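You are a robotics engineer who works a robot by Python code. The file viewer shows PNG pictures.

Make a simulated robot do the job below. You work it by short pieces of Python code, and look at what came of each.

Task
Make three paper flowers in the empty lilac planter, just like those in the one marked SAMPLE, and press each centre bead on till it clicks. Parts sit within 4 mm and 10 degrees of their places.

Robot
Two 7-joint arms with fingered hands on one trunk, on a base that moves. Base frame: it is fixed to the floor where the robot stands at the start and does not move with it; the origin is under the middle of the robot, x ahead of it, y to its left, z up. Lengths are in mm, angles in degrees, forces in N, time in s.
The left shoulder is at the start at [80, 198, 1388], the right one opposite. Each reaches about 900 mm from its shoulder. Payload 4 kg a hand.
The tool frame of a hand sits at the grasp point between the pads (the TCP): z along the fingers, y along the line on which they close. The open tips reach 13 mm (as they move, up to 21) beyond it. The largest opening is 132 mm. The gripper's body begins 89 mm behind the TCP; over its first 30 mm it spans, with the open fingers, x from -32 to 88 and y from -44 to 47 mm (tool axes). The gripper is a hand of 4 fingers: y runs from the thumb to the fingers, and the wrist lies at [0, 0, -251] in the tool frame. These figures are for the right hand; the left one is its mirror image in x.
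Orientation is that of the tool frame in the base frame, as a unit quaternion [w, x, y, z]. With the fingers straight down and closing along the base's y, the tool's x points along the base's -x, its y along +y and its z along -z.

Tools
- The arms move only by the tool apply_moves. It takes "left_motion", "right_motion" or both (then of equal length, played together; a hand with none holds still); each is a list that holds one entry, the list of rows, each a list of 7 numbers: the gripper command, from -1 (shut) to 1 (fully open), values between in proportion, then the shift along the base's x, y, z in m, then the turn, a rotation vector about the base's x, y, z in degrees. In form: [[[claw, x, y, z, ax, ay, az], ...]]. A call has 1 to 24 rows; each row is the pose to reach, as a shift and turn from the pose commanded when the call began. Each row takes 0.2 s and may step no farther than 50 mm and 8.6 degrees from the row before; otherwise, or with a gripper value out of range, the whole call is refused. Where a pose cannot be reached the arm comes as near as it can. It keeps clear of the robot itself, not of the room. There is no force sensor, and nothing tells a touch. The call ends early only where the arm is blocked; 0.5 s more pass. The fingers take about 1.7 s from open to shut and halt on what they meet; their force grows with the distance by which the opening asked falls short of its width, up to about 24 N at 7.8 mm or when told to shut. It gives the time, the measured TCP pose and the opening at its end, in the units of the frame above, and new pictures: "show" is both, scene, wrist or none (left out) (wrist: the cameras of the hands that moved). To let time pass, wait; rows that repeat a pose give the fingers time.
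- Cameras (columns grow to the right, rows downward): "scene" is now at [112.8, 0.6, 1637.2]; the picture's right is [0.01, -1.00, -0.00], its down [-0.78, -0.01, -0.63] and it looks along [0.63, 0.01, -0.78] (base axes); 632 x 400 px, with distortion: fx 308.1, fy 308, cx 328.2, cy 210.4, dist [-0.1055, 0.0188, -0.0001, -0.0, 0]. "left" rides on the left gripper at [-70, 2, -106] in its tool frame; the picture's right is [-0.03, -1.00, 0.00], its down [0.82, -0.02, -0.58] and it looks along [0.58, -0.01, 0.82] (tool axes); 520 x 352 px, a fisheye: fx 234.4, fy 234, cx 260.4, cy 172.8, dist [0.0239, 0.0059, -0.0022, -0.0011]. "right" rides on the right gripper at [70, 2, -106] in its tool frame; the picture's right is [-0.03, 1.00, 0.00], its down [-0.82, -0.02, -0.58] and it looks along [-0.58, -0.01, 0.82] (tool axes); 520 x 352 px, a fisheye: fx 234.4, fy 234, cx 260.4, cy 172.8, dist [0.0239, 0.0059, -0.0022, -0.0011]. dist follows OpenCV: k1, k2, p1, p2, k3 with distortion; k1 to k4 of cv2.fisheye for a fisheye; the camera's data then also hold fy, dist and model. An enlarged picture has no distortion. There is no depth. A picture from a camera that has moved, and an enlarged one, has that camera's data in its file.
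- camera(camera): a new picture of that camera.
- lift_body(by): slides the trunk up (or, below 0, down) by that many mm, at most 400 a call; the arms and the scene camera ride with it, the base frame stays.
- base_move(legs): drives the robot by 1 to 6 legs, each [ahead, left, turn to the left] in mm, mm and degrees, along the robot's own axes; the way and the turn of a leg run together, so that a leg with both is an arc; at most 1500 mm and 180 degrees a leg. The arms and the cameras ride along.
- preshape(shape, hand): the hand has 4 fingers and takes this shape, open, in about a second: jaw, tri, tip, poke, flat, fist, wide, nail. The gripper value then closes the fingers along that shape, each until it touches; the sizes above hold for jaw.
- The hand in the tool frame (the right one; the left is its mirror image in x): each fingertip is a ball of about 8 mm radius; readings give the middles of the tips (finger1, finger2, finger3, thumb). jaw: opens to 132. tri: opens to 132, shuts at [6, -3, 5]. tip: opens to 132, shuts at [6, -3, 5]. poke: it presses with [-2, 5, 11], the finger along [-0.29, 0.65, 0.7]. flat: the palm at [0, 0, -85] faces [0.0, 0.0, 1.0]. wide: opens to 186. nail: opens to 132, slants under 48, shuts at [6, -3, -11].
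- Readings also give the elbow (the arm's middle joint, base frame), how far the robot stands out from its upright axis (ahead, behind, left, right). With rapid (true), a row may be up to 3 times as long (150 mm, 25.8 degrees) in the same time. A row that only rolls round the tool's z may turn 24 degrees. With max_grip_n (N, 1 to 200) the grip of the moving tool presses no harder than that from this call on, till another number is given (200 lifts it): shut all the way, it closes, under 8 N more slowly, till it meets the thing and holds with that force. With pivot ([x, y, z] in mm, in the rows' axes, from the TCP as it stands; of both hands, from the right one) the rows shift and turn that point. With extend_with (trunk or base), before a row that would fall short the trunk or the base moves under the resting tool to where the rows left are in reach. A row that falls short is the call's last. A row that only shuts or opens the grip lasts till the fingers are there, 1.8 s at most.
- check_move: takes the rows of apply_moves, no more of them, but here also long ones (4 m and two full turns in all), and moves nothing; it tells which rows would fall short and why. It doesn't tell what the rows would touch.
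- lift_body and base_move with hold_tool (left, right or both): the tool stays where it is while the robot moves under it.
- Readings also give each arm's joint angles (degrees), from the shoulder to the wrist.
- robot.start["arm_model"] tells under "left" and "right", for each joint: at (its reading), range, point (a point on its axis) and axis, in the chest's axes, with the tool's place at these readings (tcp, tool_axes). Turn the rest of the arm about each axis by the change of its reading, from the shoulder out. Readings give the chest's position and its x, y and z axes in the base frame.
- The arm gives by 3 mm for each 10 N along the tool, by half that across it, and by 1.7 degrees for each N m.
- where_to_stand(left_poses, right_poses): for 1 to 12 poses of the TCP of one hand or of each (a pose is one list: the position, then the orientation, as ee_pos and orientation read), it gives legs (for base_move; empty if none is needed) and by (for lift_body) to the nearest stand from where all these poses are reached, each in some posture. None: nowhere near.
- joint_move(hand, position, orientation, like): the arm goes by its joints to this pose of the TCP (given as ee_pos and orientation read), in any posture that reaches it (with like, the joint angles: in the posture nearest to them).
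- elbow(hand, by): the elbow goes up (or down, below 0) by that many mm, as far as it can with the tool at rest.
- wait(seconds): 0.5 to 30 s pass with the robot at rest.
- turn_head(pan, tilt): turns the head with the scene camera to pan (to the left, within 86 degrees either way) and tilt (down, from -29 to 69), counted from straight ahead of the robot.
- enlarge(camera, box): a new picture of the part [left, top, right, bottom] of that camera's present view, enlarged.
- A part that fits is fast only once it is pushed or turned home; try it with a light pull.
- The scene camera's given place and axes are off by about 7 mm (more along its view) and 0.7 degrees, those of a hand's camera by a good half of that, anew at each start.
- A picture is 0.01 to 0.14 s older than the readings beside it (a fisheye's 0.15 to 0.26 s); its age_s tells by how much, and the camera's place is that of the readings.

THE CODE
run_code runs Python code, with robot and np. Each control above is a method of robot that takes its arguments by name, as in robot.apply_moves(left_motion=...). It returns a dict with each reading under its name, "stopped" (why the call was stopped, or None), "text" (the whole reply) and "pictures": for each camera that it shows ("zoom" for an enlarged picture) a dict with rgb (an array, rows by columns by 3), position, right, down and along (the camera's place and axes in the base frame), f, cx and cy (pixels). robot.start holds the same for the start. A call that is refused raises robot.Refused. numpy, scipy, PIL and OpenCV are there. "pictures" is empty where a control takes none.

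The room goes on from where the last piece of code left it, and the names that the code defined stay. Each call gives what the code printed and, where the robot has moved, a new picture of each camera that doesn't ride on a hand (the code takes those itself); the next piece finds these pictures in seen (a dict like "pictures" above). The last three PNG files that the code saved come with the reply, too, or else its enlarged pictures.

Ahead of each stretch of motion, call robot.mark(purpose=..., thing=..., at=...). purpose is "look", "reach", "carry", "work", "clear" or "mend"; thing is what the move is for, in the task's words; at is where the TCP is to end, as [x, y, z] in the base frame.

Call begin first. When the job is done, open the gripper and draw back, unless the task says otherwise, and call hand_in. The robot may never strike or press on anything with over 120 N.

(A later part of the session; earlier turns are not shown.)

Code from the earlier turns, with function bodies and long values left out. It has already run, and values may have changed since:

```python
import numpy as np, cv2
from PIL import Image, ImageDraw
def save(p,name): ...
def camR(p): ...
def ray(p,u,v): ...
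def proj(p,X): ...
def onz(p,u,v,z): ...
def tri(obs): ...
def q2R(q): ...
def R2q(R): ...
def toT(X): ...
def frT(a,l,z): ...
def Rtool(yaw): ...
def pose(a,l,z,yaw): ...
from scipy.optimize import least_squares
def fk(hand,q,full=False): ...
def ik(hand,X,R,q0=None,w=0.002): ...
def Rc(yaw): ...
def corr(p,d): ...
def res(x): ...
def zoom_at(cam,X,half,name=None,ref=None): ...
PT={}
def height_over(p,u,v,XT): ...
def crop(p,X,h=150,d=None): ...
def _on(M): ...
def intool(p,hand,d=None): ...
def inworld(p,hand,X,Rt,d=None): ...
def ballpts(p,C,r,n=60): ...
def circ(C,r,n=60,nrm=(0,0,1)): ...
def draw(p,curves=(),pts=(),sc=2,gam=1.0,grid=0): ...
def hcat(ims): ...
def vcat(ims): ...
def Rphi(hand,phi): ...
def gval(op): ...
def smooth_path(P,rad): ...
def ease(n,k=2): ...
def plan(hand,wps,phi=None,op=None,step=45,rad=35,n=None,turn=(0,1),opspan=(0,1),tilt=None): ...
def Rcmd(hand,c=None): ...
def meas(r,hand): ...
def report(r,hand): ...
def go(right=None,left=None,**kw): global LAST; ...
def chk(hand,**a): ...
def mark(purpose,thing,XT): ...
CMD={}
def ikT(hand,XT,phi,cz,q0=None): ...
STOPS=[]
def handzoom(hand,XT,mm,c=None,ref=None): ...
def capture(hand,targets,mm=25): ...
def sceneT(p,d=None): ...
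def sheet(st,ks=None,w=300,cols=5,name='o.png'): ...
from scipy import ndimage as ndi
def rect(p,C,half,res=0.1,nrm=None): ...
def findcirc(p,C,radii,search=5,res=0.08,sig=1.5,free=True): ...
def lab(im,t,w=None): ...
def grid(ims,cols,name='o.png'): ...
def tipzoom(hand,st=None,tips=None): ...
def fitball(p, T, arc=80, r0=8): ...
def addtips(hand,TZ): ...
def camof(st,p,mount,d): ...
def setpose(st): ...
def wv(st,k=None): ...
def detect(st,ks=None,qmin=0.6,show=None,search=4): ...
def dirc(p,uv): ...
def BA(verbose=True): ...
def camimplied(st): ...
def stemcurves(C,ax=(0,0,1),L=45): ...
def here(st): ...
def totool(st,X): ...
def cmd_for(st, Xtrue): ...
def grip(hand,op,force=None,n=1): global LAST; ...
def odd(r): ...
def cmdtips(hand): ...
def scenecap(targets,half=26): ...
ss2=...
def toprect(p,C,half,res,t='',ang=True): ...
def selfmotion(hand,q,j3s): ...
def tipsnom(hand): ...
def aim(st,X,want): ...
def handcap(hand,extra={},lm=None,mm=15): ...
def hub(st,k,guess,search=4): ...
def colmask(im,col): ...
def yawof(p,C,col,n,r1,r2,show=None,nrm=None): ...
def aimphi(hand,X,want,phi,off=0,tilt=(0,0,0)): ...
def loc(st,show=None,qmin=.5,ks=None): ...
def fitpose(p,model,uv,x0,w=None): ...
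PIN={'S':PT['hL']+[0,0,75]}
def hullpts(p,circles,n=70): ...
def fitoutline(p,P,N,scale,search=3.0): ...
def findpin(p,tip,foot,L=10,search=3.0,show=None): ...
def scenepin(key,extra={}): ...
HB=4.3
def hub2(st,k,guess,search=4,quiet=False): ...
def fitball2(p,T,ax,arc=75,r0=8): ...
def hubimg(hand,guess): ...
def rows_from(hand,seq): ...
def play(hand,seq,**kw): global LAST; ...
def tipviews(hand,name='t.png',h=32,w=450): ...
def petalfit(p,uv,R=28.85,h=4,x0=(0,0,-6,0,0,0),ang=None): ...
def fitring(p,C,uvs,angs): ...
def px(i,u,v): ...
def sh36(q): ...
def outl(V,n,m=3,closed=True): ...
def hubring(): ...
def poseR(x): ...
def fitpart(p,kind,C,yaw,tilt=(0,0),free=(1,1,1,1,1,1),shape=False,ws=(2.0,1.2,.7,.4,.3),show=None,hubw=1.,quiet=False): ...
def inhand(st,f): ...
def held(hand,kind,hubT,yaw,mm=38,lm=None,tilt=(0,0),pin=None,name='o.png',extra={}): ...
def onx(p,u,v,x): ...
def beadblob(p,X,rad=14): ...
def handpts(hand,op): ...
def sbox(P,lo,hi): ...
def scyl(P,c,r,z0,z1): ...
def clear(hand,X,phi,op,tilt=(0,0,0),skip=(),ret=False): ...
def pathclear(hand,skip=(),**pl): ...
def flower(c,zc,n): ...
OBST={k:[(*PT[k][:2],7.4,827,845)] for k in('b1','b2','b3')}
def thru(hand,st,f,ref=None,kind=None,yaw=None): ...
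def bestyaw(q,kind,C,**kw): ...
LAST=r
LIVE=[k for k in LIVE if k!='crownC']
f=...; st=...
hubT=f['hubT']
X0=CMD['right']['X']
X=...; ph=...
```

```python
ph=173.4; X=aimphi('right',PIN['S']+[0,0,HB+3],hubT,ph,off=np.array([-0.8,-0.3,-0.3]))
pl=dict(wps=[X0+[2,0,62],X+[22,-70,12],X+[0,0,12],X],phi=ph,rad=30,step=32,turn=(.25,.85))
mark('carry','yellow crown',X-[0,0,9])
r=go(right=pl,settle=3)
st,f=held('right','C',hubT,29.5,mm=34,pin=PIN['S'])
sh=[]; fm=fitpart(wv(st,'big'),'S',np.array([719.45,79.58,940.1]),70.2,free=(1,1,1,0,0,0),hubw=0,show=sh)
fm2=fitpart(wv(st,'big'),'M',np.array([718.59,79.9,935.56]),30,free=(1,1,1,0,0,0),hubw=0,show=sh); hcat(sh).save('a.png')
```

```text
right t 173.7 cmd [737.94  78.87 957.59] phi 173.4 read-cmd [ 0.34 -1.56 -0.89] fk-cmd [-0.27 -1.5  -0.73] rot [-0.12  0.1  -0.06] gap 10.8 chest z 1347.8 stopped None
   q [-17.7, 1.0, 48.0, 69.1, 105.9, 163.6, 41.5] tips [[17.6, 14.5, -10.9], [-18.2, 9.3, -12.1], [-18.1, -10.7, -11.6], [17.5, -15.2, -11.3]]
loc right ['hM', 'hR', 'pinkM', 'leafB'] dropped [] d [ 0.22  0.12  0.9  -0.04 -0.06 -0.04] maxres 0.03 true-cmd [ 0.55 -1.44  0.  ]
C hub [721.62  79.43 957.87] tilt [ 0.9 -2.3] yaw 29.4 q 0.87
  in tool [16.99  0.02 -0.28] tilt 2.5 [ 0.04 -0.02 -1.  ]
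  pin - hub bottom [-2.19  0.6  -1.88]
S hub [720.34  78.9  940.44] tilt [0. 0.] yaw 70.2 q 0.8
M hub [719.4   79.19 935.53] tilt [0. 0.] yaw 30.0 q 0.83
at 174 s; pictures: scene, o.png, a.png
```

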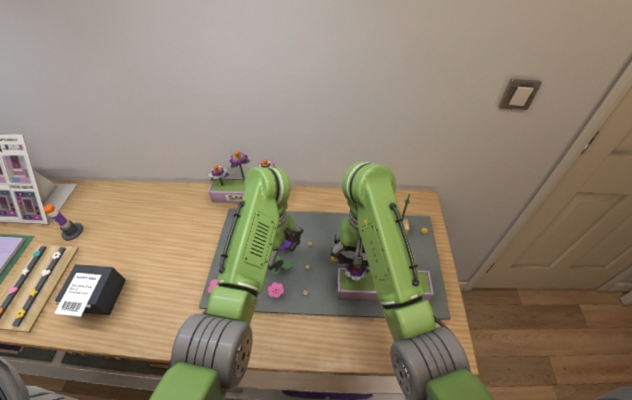

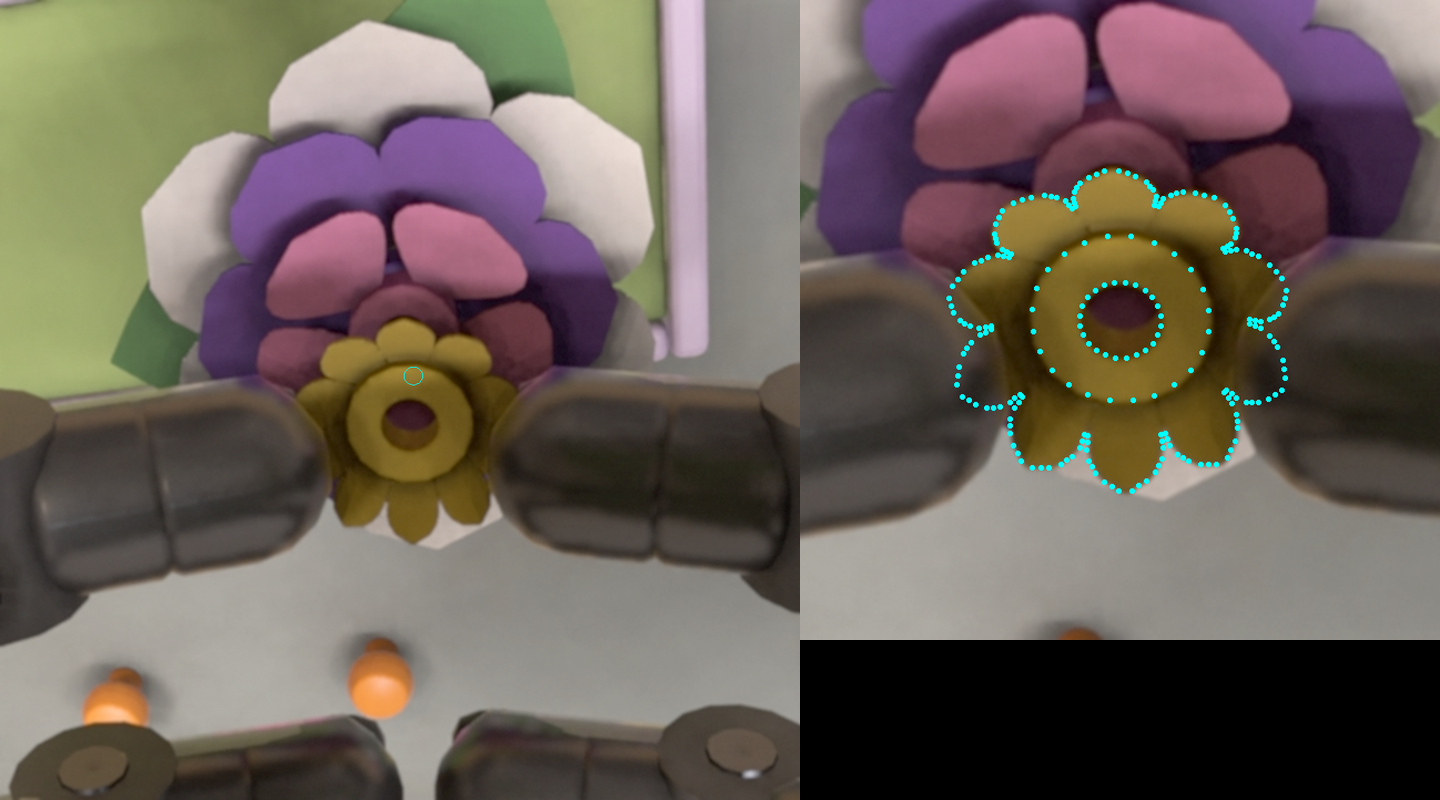

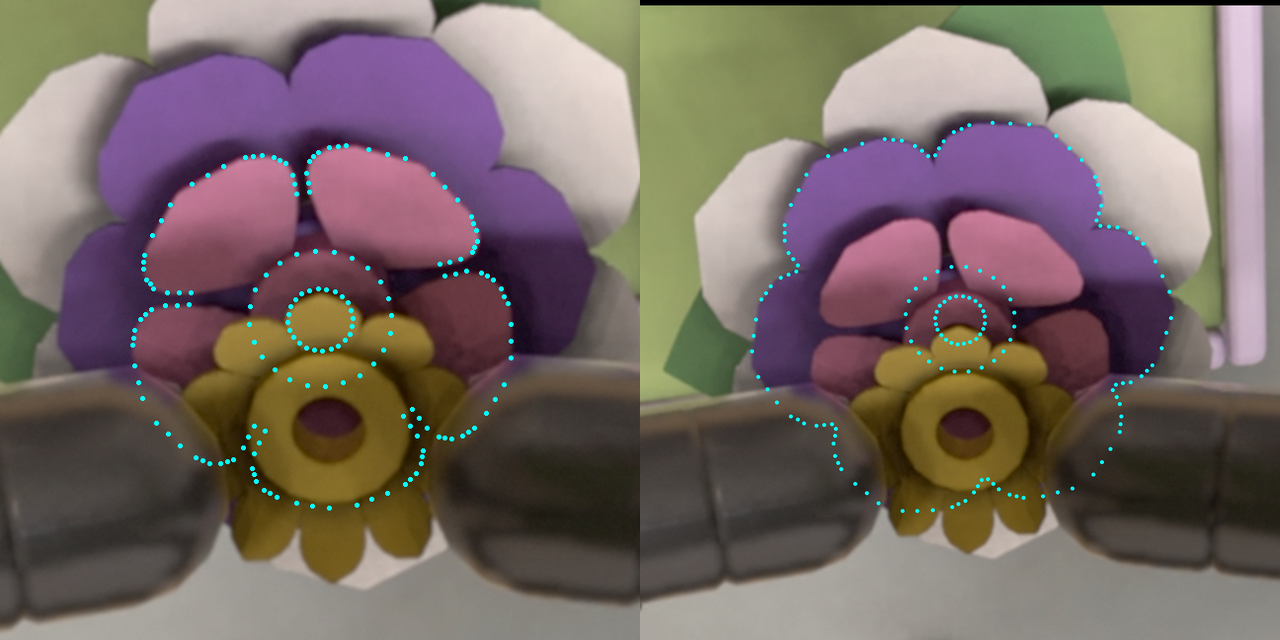

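```python
X=CMD['right']['X']+[-1.2,0,0]; hubT=f['hubT']
r=play('right',[(X-[0,0,0.7],ph,8),(X-[0,0,2.3],ph,8),(X-[0,0,4.5],ph,8),(X-[0,0,4.5],ph,8),(X-[0,0,4.5],ph,8)])
st,f=held('right','C',hubT,29.5,mm=34,pin=PIN['S'],name='a.png')
q=thru('right',st,f,np.array([720.3,78.9,940.3]),'S',70.2)
```

```text
right t 174.8 cmd [736.74  78.87 953.09] phi 173.4 read-cmd [-0.08 -0.67 -0.39] fk-cmd [-0.49 -0.95 -1.87] rot [-0.12  0.1  -0.06] gap 10.8 chest z 1347.8 stopped None
   q [-17.8, 1.3, 46.1, 70.4, 106.8, 162.7, 42.5] tips [[17.6, 14.5, -10.9], [-18.2, 9.3, -12.1], [-18.1, -10.7, -11.6], [17.5, -15.2, -11.3]]
loc right ['hM', 'hR', 'pinkM', 'leafB'] dropped [] d [ 0.8  -0.96 -0.11 -0.05 -0.09 -0.02] maxres 0.06 true-cmd [ 0.73 -1.63 -0.5 ]
C hub [720.39  79.27 953.28] tilt [ 0.8 -1.9] yaw 29.4 q 0.87
  in tool [17.19  0.03 -0.7 ] tilt 2.1 [ 0.03 -0.02 -1.  ]
  pin - hub bottom [-0.93  0.77  2.71]
S hub [720.41  78.93 940.93] tilt [-0. -3.] yaw 70.2 q 0.81
at 175 s; pictures: scene, a.png, o.png
```

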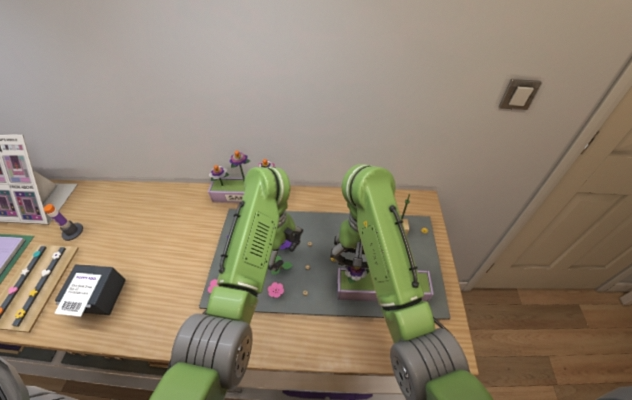

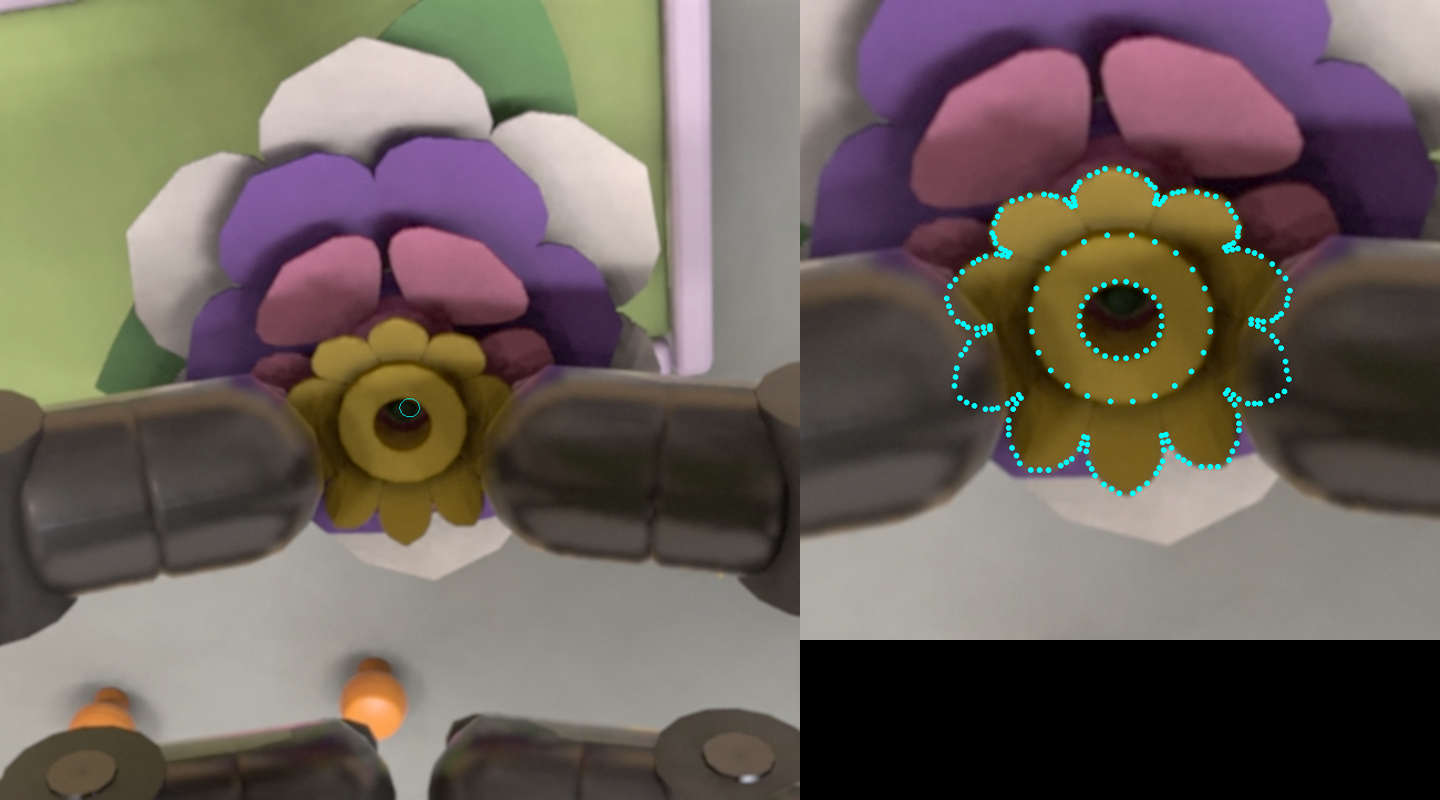

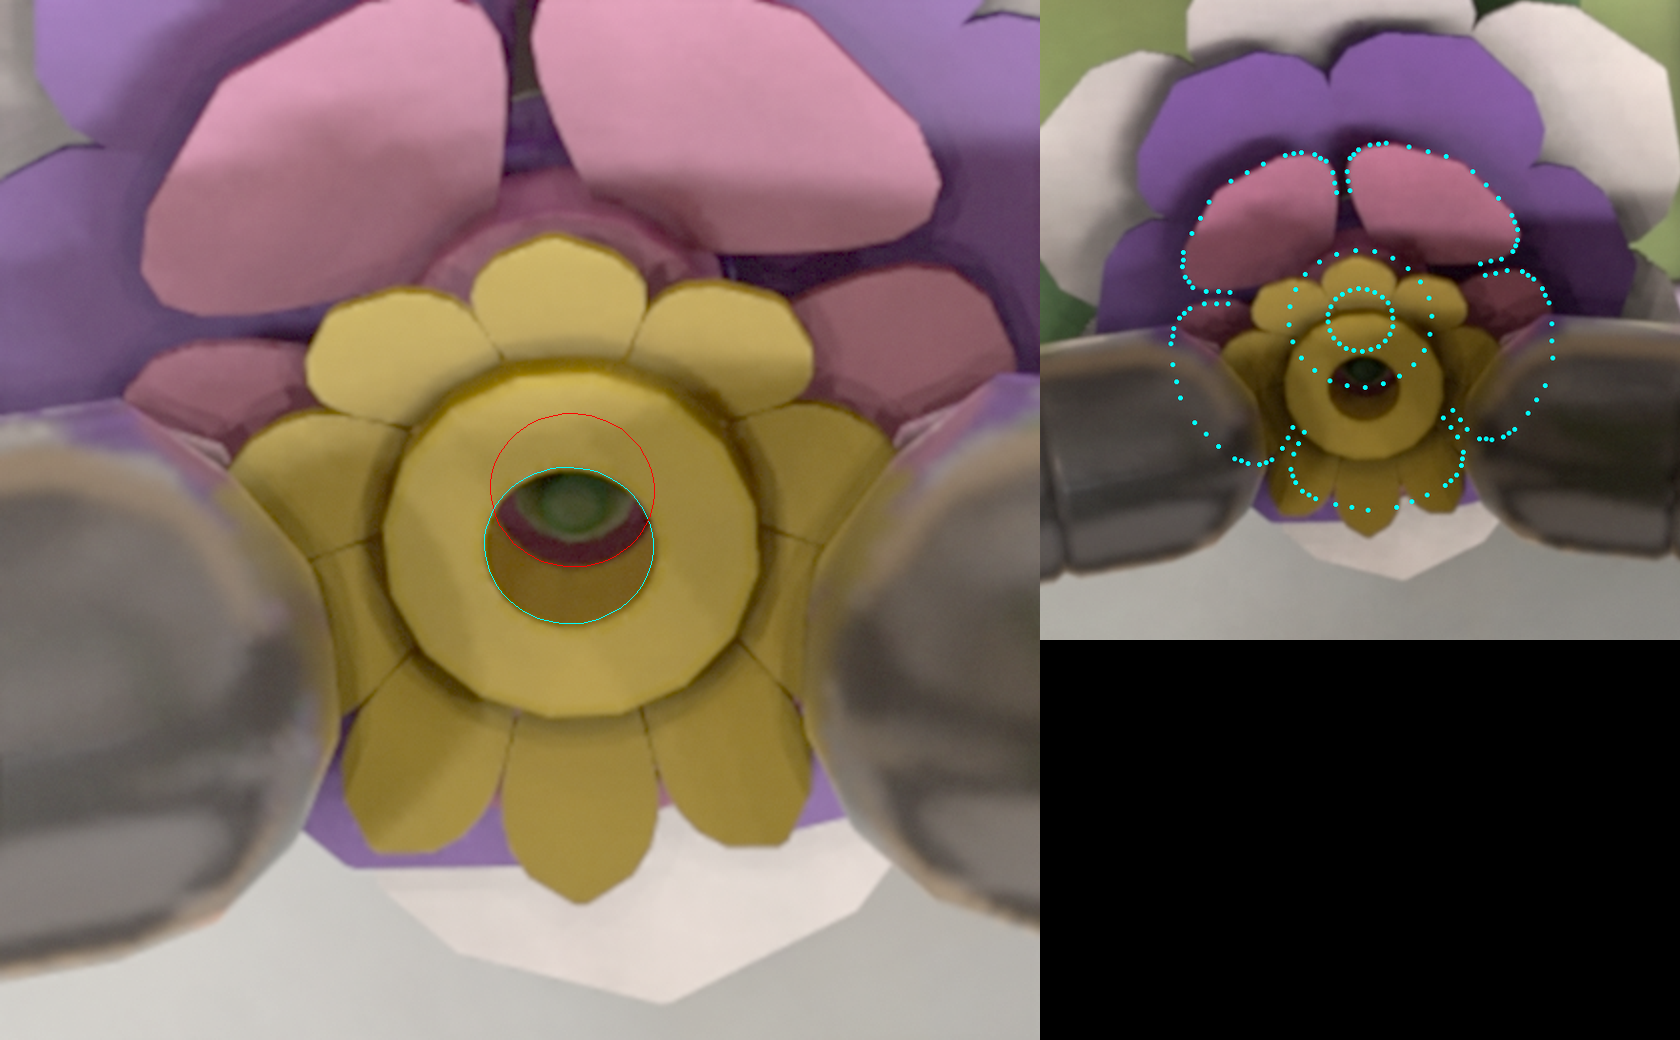

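```python
X=CMD['right']['X'].copy()
mark('clear','yellow crown',X-[0,0,6.5])
r=play('right',[(X-[0,0,3],ph,8),(X-[0,0,6.5],ph,8),(X-[0,0,6.5],ph,8),(X-[0,0,6.5],ph,26),(X-[0,0,6.5],ph,26)],max_grip_n=4)
st=handcap('right',{'big':(17,0,3,34),'pin':(17,0,-3,12)},lm=LIVE); p=wv(st,'big'); sh=[]
f=fitpart(p,'C',np.array([720.3,79.3,944.7]),29.4,show=sh)
fm=fitpart(p,'S',np.array([720.3,78.9,940.3]),70.2,hubw=0,show=sh)
findpin(wv(st,'pin'),np.array([720.3,79.4,951.7]),np.array([720.3,79.4,921.7]),L=5,show=sh)
hcat(sh).save('o.png'); stC=st; fC=f
```

```text
right t 176.7 cmd [736.74  78.87 946.59] phi 173.4 read-cmd [ 0.38 -1.89 -0.39] fk-cmd [-0.54 -1.04 -0.07] rot [-0.12  0.1  -0.06] gap 25.3 chest z 1351.5 stopped None
   q [-17.8, 1.5, 44.2, 71.3, 109.9, 159.3, 45.6] tips [[17.6, 20.7, -11.5], [-18.5, 21.2, -10.8], [-18.2, -20.4, -11.2], [18.1, -20.7, -10.7]]
loc right ['hM', 'hR', 'pinkM', 'leafB'] dropped [] d [-0.35  0.03 -0.56 -0.06 -0.09 -0.04] maxres 0.06 true-cmd [ 0.04 -1.87 -0.96]
C hub [719.88  79.86 944.96] tilt [0.3 0. ] yaw 29.1 q 0.97
S hub [720.48  79.07 940.56] tilt [-0.2  0.2] yaw 70.1 q 0.86
pin [720.11  79.64 951.7 ] q 0.91 dr 0.03
at 177 s; pictures: scene, o.png
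```

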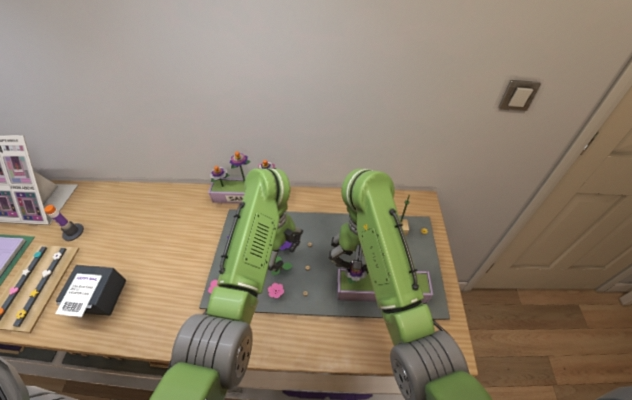

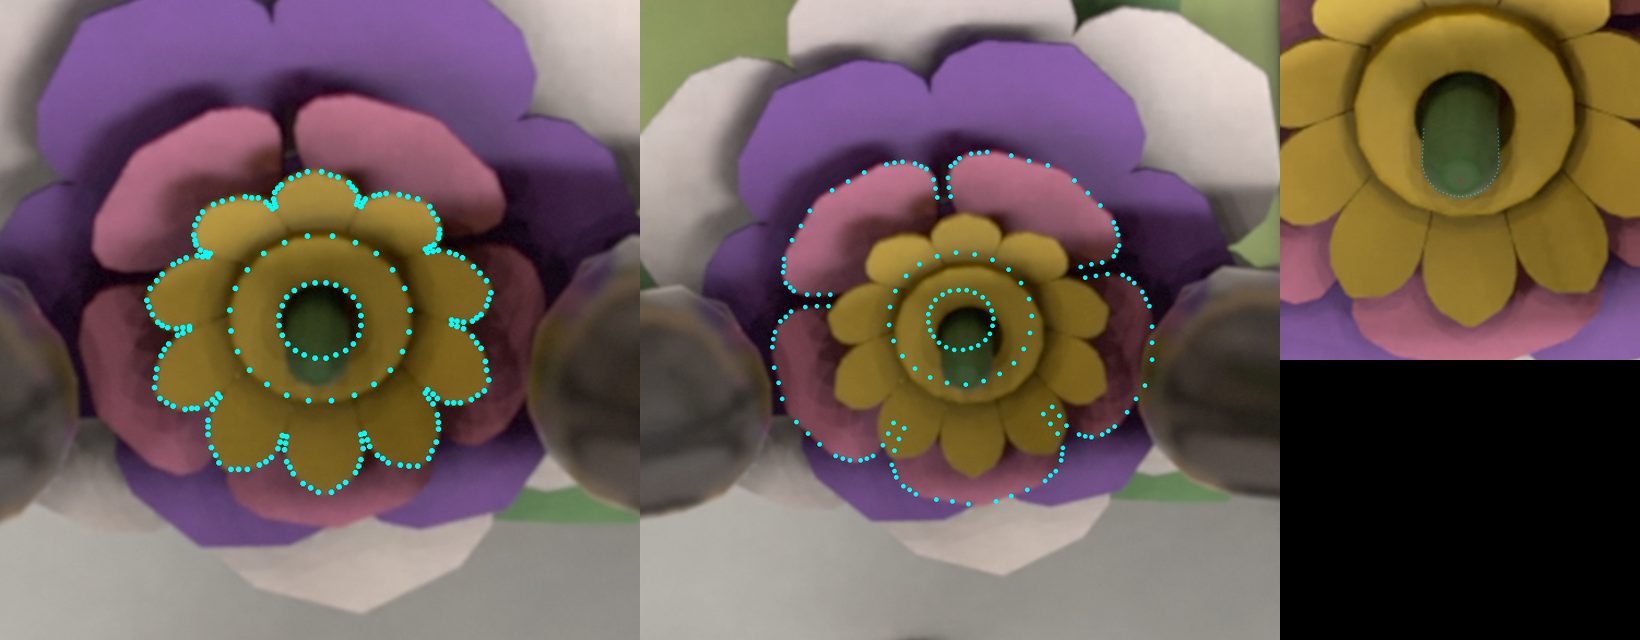

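```python
src='''
import cv2
def beadsil(p,B,ax,prof,n=60):
    ax=np.array(ax,float)/np.linalg.norm(ax); B=np.array(B,float)
    rs,zs,head=prof
    Ph,Nh=hullpts(p,[circ(B+ax*z,r,40,ax) for r,z in head],n); Ps,Ns=hullpts(p,[circ(B+ax*z,rs,30,ax) for z in(0,zs)],n//2)
    ch=Ph.astype(np.float32); cs=Ps.astype(np.float32)
    kh=np.array([cv2.pointPolygonTest(cs,(float(a),float(b)),True)<-1 for a,b in Ph]); ks=np.array([cv2.pointPolygonTest(ch,(float(a),float(b)),True)<-1 for a,b in Ps])
    return Ph,Nh,kh,Ps,Ns,ks
def orange(p):
    f=p['rgb'].astype(np.float32)+4; return ndi.gaussian_filter(np.clip((f[...,0]-1.25*f[...,1])/f[...,0]/0.3,0,1.0),0.8)
def beadedges(p,B,ax,prof,w,use=None):
    Ph,Nh,kh,Ps,Ns,ks=beadsil(p,B,ax,prof); P=np.vstack([Ph[kh],Ps[ks]]); N=np.vstack([Nh[kh],Ns[ks]]); part=np.r_[np.zeros(kh.sum()),np.ones(ks.sum())]
    sc=np.linalg.norm(proj(p,np.array(B)+p['right'])-proj(p,np.array(B))); s=np.linspace(-w,w,41)*sc; Q=P[None]+s[:,None,None]*N[None]
    f=p['rgb'].astype(np.float32); v=ndi.map_coordinates(ndi.gaussian_filter(f[...,0]-1.2*f[...,1],0.9),[Q[...,1],Q[...,0]],order=1,mode='nearest')
    o=ndi.map_coordinates(orange(p),[Q[...,1],Q[...,0]],order=1,mode='nearest')
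    g=-np.gradient(v,axis=0); k=g.argmax(0); ok=(k>0)&(k<40)&(o[0]>.5)&(o[-1]<.6)&(g.max(0)>0)
    E=P+s[k][:,None]*N
    if use is not None: ok&=use(E)
    return E[ok],N[ok],part[ok],sc
def beadres(p,B,ax,prof,ed):
    E,N,part,sc=ed; ax=np.array(ax,float)/np.linalg.norm(ax); rs,zs,head=prof; B=np.array(B,float)
    H=proj(p,np.vstack([circ(B+ax*z,r,48,ax) for r,z in head])); S=proj(p,np.vstack([circ(B+ax*z,rs,36,ax) for z in(0,zs)]))
    return np.where(part==0,(H@N.T).max(0),(S@N.T).max(0))/sc-(E*N).sum(1)/sc
def beadshow(p,B,ax,prof,ed=None,size=400):
    Ph,Nh,kh,Ps,Ns,ks=beadsil(p,B,ax,prof); im=draw(p,sc=2,gam=.7); D=ImageDraw.Draw(im)
    for a,b in (np.vstack([Ph[kh],Ps[ks]])+.5)*2-.5: D.ellipse([a-1.5,b-1.5,a+1.5,b+1.5],fill='cyan')
    if ed is not None:
        for a,b in (ed[0]+.5)*2-.5: D.ellipse([a-1,b-1,a+1,b+1],fill='blue')
    C=np.array(B)+np.array(ax)*9; c=proj(p,C)*2; h=16*2*np.linalg.norm(proj(p,C+p['right'])-c/2); return im.crop((c[0]-h,c[1]-h,c[0]+h,c[1]+h)).resize((size,size),Image.LANCZOS)
'''
open('lib11.py','w').write(src); exec(src)
for b in('b1','b2','b3'): st['z'][b]=handzoom('right',PT[b]+[0,0,9],16)
iL=[i for i,s in enumerate(STOPS) if s['hand']=='left' and 'b1' in s['z']][0]
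L=[(2,'b1','b1'),(1,'b1','b1'),(iL,'b1','b1'),(-1,'b1','b1'),(2,'b2','b2'),(1,'b2','b2'),(0,'b2','b2'),(16,'whiteS','b2'),(iL,'b2','b2'),(1,'b3','b3'),(0,'b3','b3'),(iL,'b3','b3')]
Q=[(wv(STOPS[i],k),int(b[1])-1) for i,k,b in L]
def mkprof(y): return (y[0],9,[(y[1],y[2]),(y[3],10.5),(y[4],12.5),(y[5],y[6]),(3,y[7])])
y0=np.array([4,5.8,8.2,7,7.3,6.2,16,16.9]); x=np.r_[y0,np.array([PT[b][:2] for b in('b1','b2','b3')]).ravel(),np.zeros(2*len(Q))]
def un(x,j): return np.r_[x[8+2*Q[j][1]:10+2*Q[j][1]]+x[14+2*j:16+2*j],827.3]
for w in(2,1.2,.7,.6):
    ed=[beadedges(Q[j][0],un(x,j),(0,0,1),mkprof(x),w) for j in range(len(Q))]
    so=least_squares(lambda x:np.concatenate([beadres(Q[j][0],un(x,j),(0,0,1),mkprof(x),ed[j]) for j in range(len(Q))]+[(x[:8]-y0)*.1,x[14:]*1.0]),x,loss='soft_l1',f_scale=.2,max_nfev=12); x=so.x
print(x[:8],x[8:14],x[14:].reshape(-1,2).round(1).tolist()); BEAD=mkprof(x[:8].copy())
for i,b in enumerate(('b1','b2','b3')): PT[b]=np.r_[x[8+2*i:10+2*i],827.3]
grid([beadshow(Q[j][0],un(x,j),(0,0,1),BEAD,ed[j]) for j in range(len(Q))],4)
```

```text
[ 3.92  6.9   9.44  7.14  7.42  6.02 16.66 16.9 ] [838.69  53.85 838.21  -6.16 837.65 -66.13] [[-0.1, -0.0], [0.1, 0.1], [-0.1, 0.0], [0.1, -0.1], [-0.2, 0.0], [0.0, 0.1], [0.3, 0.2], [0.0, -0.3], [-0.1, -0.1], [-0.0, 0.0], [0.2, 0.2], [-0.2, -0.2]]
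at 177 s; pictures: o.png
```

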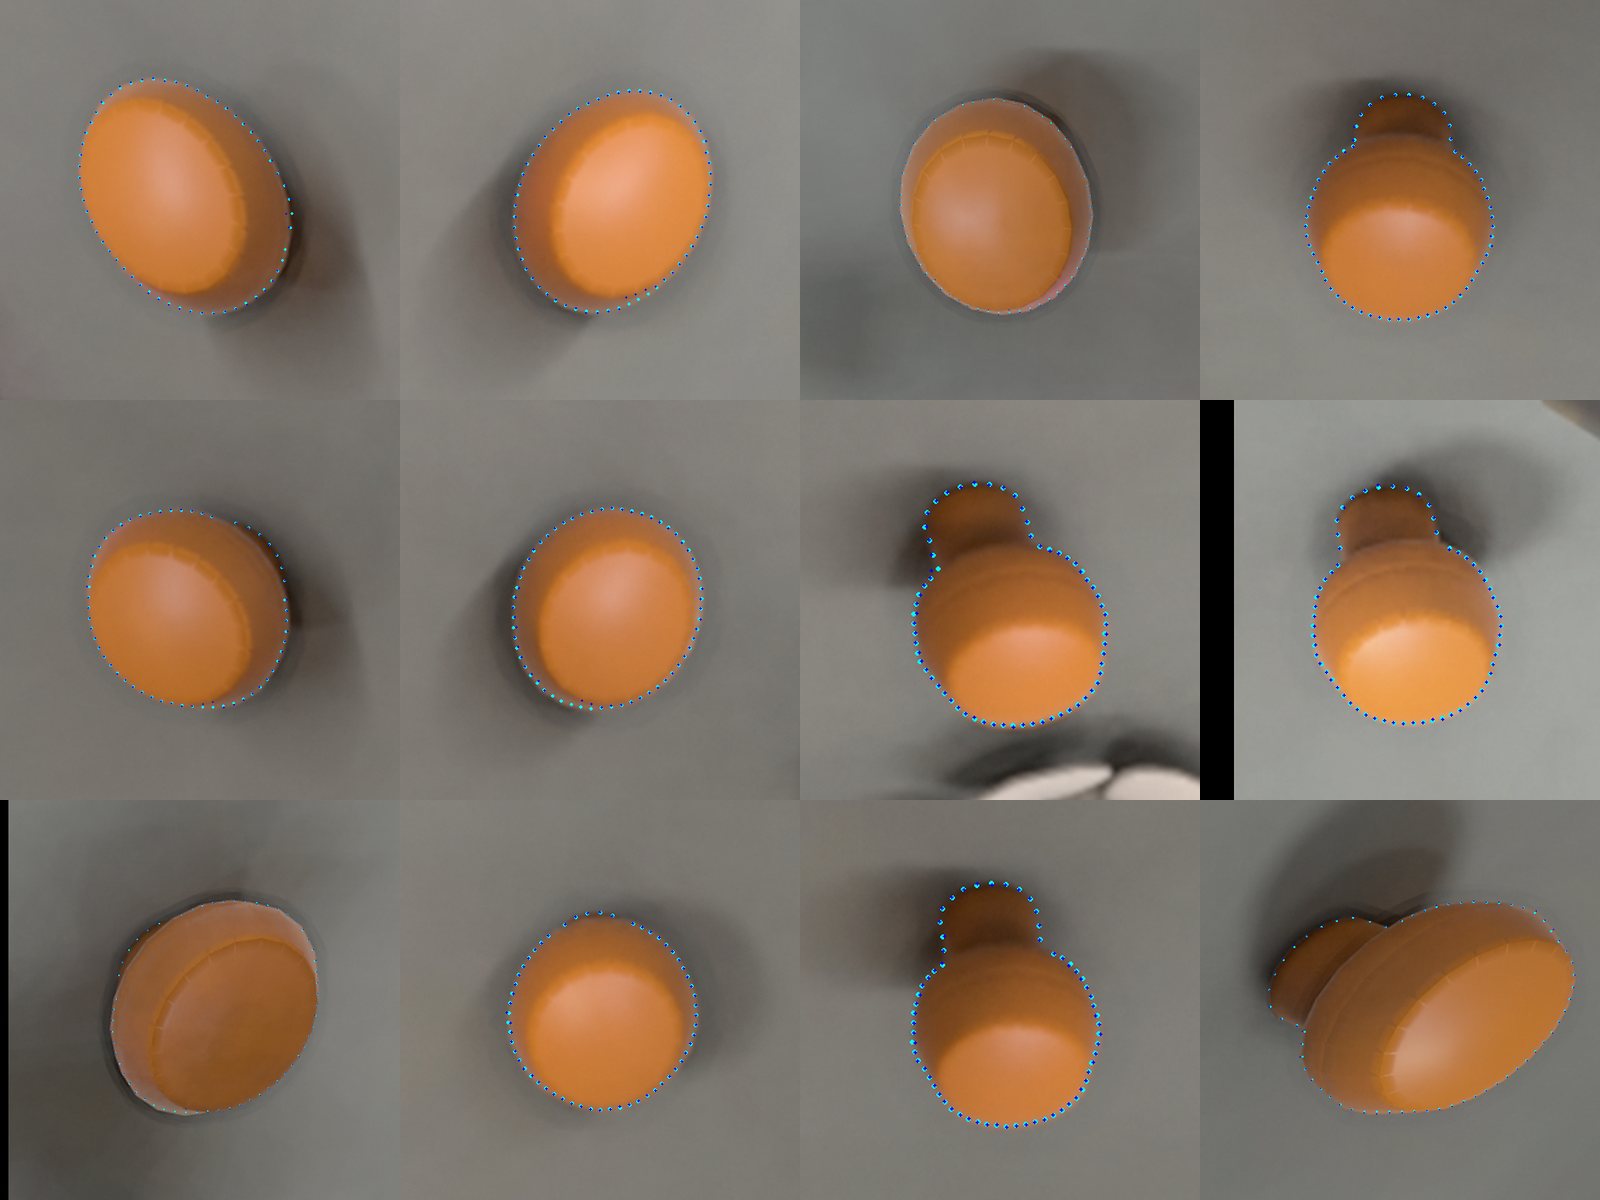

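```python
def fitbead(p,B,ax=(0,0,1),free=(1,1,1,0,0),ws=(2,1.2,.7,.5),use=None,show=None,quiet=False):
    ax=np.array(ax,float); x=np.r_[np.array(B)+ax*12,ax[0]/ax[2],ax[1]/ax[2]]; x0=x.copy(); free=np.array(free,bool)
    def un(y):
        xx=x0.copy(); xx[free]=y; a=np.r_[xx[3:],1]; a/=np.linalg.norm(a); return xx[:3]-a*12,a
    y=x[free]
    for w in ws:
        ed=beadedges(p,*un(y),BEAD,w,use)
        so=least_squares(lambda y:beadres(p,*un(y),BEAD,ed),y,loss='cauchy',f_scale=max(.1,w/6)); y=so.x
    B,a=un(y)
    if not quiet: print('bead bottom',B.round(2),'head',(B+12*a).round(2),'tilt',np.degrees(a[:2]).round(1),'n',len(ed[0]),'shank',int(ed[2].sum()),'rms',np.median(abs(so.fun)).round(2))
    if show is not None: show.append(beadshow(p,B,a,BEAD,ed,500))
    return dict(B=B,ax=a,H=B+12*a)
sh=[]
for k,C in dict(S1=(1050.2,507.06,930.5),S2=(1049.16,427.1,990.5),S3=(1048.6,347.55,960.5)).items():
    q=wv(ss2,k); C=np.array(C)
    fc=fitpart(q,'C',C+[0,0,9],29.5,free=(0,0,1,0,0,0),hubw=0,ws=(1,.6,.4))
    fitbead(q,C+[0,0,9.5],free=(0,0,1,0,0),show=sh,use=lambda E:E[:,1]<np.median(E[:,1]))
hcat(sh).save('o.png')
OBST['flS']=flower((720,80),922,5)
for ph in(90,110,130,150,170,180,200,220,250,270):
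    X=aimphi('right',PT['b1'],(18,0,2.5),ph); print(ph,end=' '); clear('right',X,ph,26,skip=['b1'])
```

```text
C hub [1050.2   507.06  939.54] tilt [0. 0.] yaw 29.5 q 0.72
bead bottom [1050.2   507.06  940.12] head [1050.2   507.06  952.12] tilt [0. 0.] n 30 shank 0 rms 0.08
C hub [1049.16  427.1   999.67] tilt [0. 0.] yaw 29.5 q 0.74
bead bottom [1049.16  427.1  1000.21] head [1049.16  427.1  1012.21] tilt [0. 0.] n 30 shank 0 rms 0.06
C hub [1048.6   347.55  969.72] tilt [0. 0.] yaw 29.5 q 0.74
bead bottom [1048.6   347.55  970.29] head [1048.6   347.55  982.29] tilt [0. 0.] n 28 shank 0 rms 0.08
90 [(-1.9, 'whiteS', 'finger'), (7.6, 'rack', 'finger'), (11.9, 'stemM', 'finger'), (15.6, 'b2', 'finger')]
110 [(-0.8, 'whiteS', 'finger'), (-0.4, 'rack', 'finger'), (4.3, 'b2', 'finger'), (7.3, 'stemM', 'finger')]
130 [(-5.1, 'b2', 'finger'), (-2.9, 'rack', 'finger'), (4.3, 'stemM', 'finger'), (7.0, 'whiteS', 'finger')]
150 [(-1.8, 'whiteS', 'finger'), (-1.2, 'b2', 'finger'), (1.2, 'rack', 'finger'), (12.1, 'stemM', 'body')]
170 [(-1.1, 'whiteS', 'finger'), (3.9, 'stemM', 'body'), (5.6, 'b2', 'finger'), (14.7, 'rack', 'finger')]
180 [(0.8, 'whiteS', 'finger'), (3.0, 'stemM', 'body'), (4.2, 'b2', 'finger'), (13.2, 'flS', 'body')]
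200 [(-0.3, 'stemM', 'body'), (5.7, 'rack', 'finger'), (7.6, 'whiteS', 'finger'), (10.7, 'b2', 'finger')]
220 [(-1.8, 'rack', 'finger'), (5.5, 'whiteS', 'finger'), (7.4, 'stemM', 'body'), (21.9, 'crownA', 'finger')]
250 [(-0.4, 'rack', 'finger'), (8.3, 'stemM', 'finger'), (13.7, 'whiteS', 'finger'), (14.1, 'crownA', 'finger')]
270 [(7.6, 'rack', 'finger'), (11.9, 'stemM', 'finger'), (19.5, 'planter', 'finger'), (22.1, 'crownA', 'finger')]
at 177 s; pictures: o.png
```

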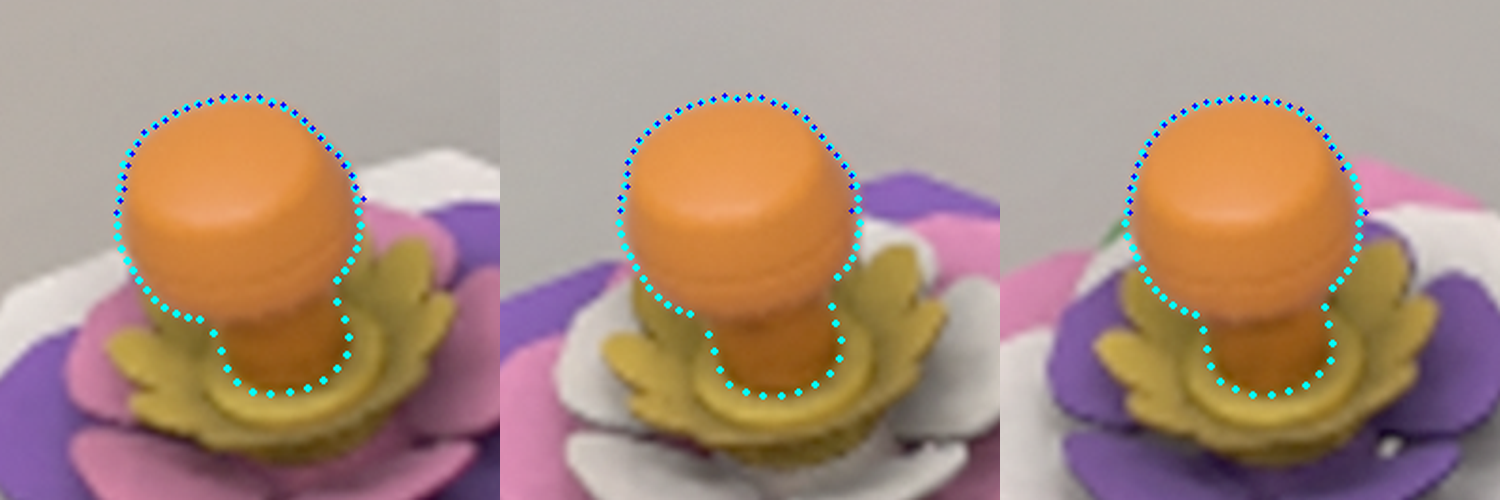

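```python
for b in('b1','b2','b3'):
  for px_ in(18,-18):
    out=[]
    for ph in range(70,371,10):
        X=aimphi('right',PT[b],(px_,0,2.5),ph); c=clear('right',X,ph,25,skip=[b],ret=True)[0]
        if c[0]>4: out.append((ph,c[0],c[1]))
    print(b,px_,out)
```

```text
b1 18 [(270, 7.9, 'rack'), (280, 8.5, 'rack'), (290, 10.3, 'rack'), (300, 9.6, 'planter'), (310, 10.2, 'planter'), (320, 12.8, 'planter'), (330, 12.1, 'stemM'), (340, 7.8, 'stemM'), (350, 6.0, 'b2'), (360, 4.5, 'b2'), (370, 6.4, 'b2')]
b1 -18 [(90, 7.9, 'rack'), (100, 8.5, 'rack'), (110, 10.3, 'rack'), (120, 9.6, 'planter'), (130, 10.2, 'planter'), (200, 6.5, 'b2')]
b2 18 [(340, 6.5, 'b1'), (350, 6.0, 'b1'), (360, 4.2, 'b1'), (370, 5.7, 'b1')]
b2 -18 [(160, 4.8, 'flS'), (170, 6.0, 'b1'), (180, 4.2, 'b1'), (190, 5.7, 'b1'), (200, 7.0, 'b3')]
b3 18 [(70, 11.2, 'rack'), (80, 9.3, 'rack'), (90, 8.7, 'rack'), (270, 8.7, 'rack'), (280, 9.3, 'rack'), (290, 4.7, 'b2'), (350, 6.3, 'b2'), (360, 4.7, 'b2'), (370, 6.5, 'b2')]
b3 -18 [(90, 8.7, 'rack'), (100, 9.3, 'rack'), (110, 4.7, 'b2'), (160, 7.6, 'b2'), (170, 6.3, 'b2'), (180, 4.7, 'b2'), (190, 6.5, 'b2'), (200, 11.0, 'b2'), (210, 16.9, 'planter'), (220, 12.6, 'planter'), (230, 10.2, 'planter'), (240, 9.8, 'planter'), (250, 11.2, 'rack'), (260, 9.3, 'rack'), (270, 8.7, 'rack')]
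at 177 s; pictures: none, as the robot has not moved
```

```python
OFFR=np.array([0.,-1.0,-0.5]); ph=80
XG=aimphi('right',PT['b3'],(18,0,2.0),ph,off=OFFR); X=XG+[-1,0,30]
pl=dict(wps=[CMD['right']['X']+[0,0,24],X+[-20,25,85],X+[-4,0,35],X],phi=ph,op=26,turn=(0.08,0.8),rad=30)
pathclear('right',skip=['b3'],**pl); t=chk('right',**pl); print(t)
if t.startswith('every'):
    mark('reach','centre bead',XG)
    r=go(right=pl,settle=3,max_grip_n=20)
    def heldbead(hand,BT,axT=(0,0,-1),free=(1,1,1,0,0),mm=26,name='o.png',extra=[],ws=(3,2,1.2,.7,.5)):
        st=handcap(hand,{'big':(*(np.array(BT)+[0,0,-7]),mm)},lm=LIVE); P,R=here(st); p=wv(st,'big'); sh=[]
        f=fitbead(p,P+R@np.array(BT),R@np.array(axT,float),free=free,show=sh,ws=ws); f['BT']=R.T@(f['B']-P); f['axT']=R.T@f['ax']
        print('  in tool bottom',f['BT'].round(2),'head',(f['BT']+12*f['axT']).round(2),'tilt',np.degrees(f['axT'][:2]).round(1))
        hcat([draw(p,extra,sc=2,gam=.7).resize((900,900),Image.LANCZOS)]+sh).save(name); return st,f
    st,f=heldbead('right',(18,0,32),free=(1,1,0,0,0))
    print(totool(st,PT['b3'])); g=fitbead(wv(st,'big'),PT['b3'],free=(1,1,0,0,0)); print(totool(st,g['B']))
```

```text
16 rows; [(8.2, 'flS', 'finger', [737.0, 79.0, 949.0]), (15.6, 'stemL', 'finger', [834.0, -83.0, 860.0]), (23.7, 'planter', 'finger', [834.0, -83.0, 860.0]), (27.2, 'rack', 'finger', [834.0, -83.0, 860.0])]
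every row is in reach
right fingertips at the last pose, as now bent (base frame): [[803.0, -308.0, 869.0], [787.0, -340.0, 869.0], [751.0, -322.0, 869.0], [766.0, -289.0, 869.0]]
right t 180.6 cmd [833.53 -82.86 859.8 ] phi 80 read-cmd [ 1.1  -2.21 -2.7 ] fk-cmd [ 0.05 -1.24 -1.75] rot [-0.09  0.08  0.06] gap 24.9 chest z 1352.0 stopped None
   q [3.3, 33.0, -3.2, 72.0, 134.5, 127.4, 142.4] tips [[17.6, 20.7, -11.5], [-18.5, 21.2, -10.8], [-18.2, -20.4, -11.2], [18.1, -20.7, -10.7]]
loc right ['hM', 'hR', 'crownB'] dropped [] d [-0.38  0.13  0.28 -0.08  0.09 -0.04] maxres 0.08 true-cmd [ 0.71 -2.08 -2.42]
bead bottom [837.19 -66.92 825.33] head [837.22 -66.89 837.33] tilt [0.1 0.1] n 56 shank 2 rms 0.13
  in tool bottom [18.35 -0.16 32.  ] head [18.35 -0.16 20.  ] tilt [-0.  0.]
[19.2   0.16 30.02]
bead bottom [837.51 -66.09 827.3 ] head [837.51 -66.09 839.3 ] tilt [0. 0.] n 56 shank 3 rms 0.04
[19.22  0.01 30.02]
at 181 s; pictures: scene, o.png
```

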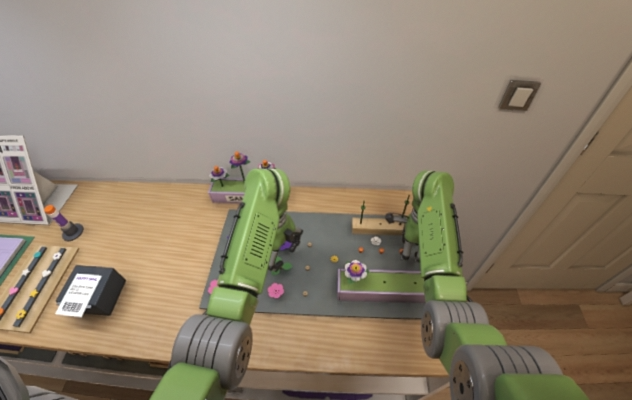

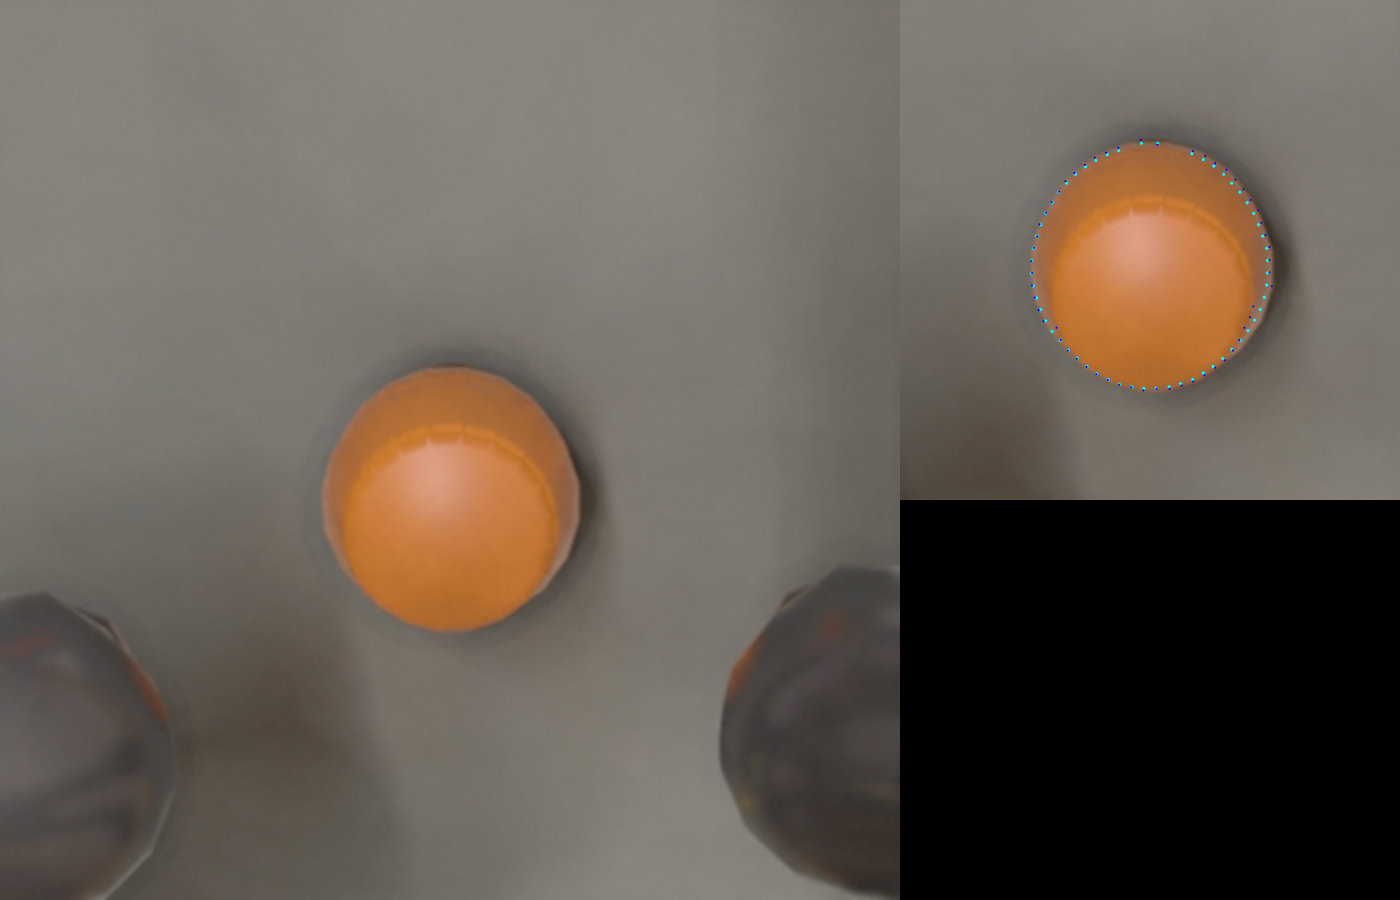

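```python
PT['b3']=g['B'].copy()
X=aim(st,g['B'],(18,0,2.0))+[0.4,-0.2,-0.9]; print(X)
r=play('right',[(X+[0,0,21],ph,26),(X+[0,0,10],ph,26),(X+[0,0,3],ph,26),(X,ph,26),(X,ph,26),(X,ph,26)])
st,f=heldbead('right',(18,0,2),free=(1,1,1,0,0))
g=fitbead(wv(st,'big'),PT['b3'],free=(1,1,0,0,0)); print(totool(st,g['B']))
def balls(hand,near=True):
    s=(1 if hand=='right' else -1)*(1 if near else -1); T=np.array(LAST[hand+'_fingertips']); T=T[T[:,0]*s>0]
    ref=robot.camera(camera=hand)['pictures'][hand]; p=intool(ref,hand); out=[]
    for t in T:
        u,v=proj(p,t); z=intool(robot.enlarge(camera=hand,box=[float(u-27),float(v-27),float(u+27),float(v+27)])['pictures']['zoom'],hand)
        b=fitball2(z,t,np.array([0,-np.sign(t[1])*.93,.37])); out.append(b)
    return out
b=balls('right'); print([(x['C'].round(2),round(x['r'],2)) if isinstance(x,dict) else x for x in b])
```

```text
[834.07 -81.93 830.87]
right t 181.9 cmd [834.07 -81.93 830.87] phi 80 read-cmd [ 0.49 -0.45 -2.37] fk-cmd [ 0.73 -0.98 -0.43] rot [0.   0.   0.06] gap 24.9 chest z 1352.1 stopped None
   q [3.2, 34.0, -5.5, 68.3, 139.4, 119.3, 147.3] tips [[17.6, 20.7, -11.5], [-18.5, 21.2, -10.8], [-18.2, -20.4, -11.2], [18.1, -20.7, -10.7]]
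loc right ['hR'] dropped [] d [-0.05 -1.47  0.97  0.01  0.02  0.02] maxres 0.01 true-cmd [ 0.44 -1.92 -1.4 ]
bead bottom [837.53 -66.03 827.82] head [837.54 -66.03 839.82] tilt [ 0. -0.] n 54 shank 7 rms 0.03
  in tool bottom [18.07 -0.1   1.65] head [ 18.07  -0.1  -10.35] tilt [0. 0.]
bead bottom [837.45 -66.28 827.3 ] head [837.45 -66.28 839.3 ] tilt [0. 0.] n 55 shank 7 rms 0.06
[17.81 -0.14  2.17]
[(array([17.6 , 21.35, -9.7 ]), np.float64(7.918644482760155)), (array([ 18.1 , -21.31, -10.79]), np.float64(8.00680996388563))]
at 182 s; pictures: scene, o.png
```

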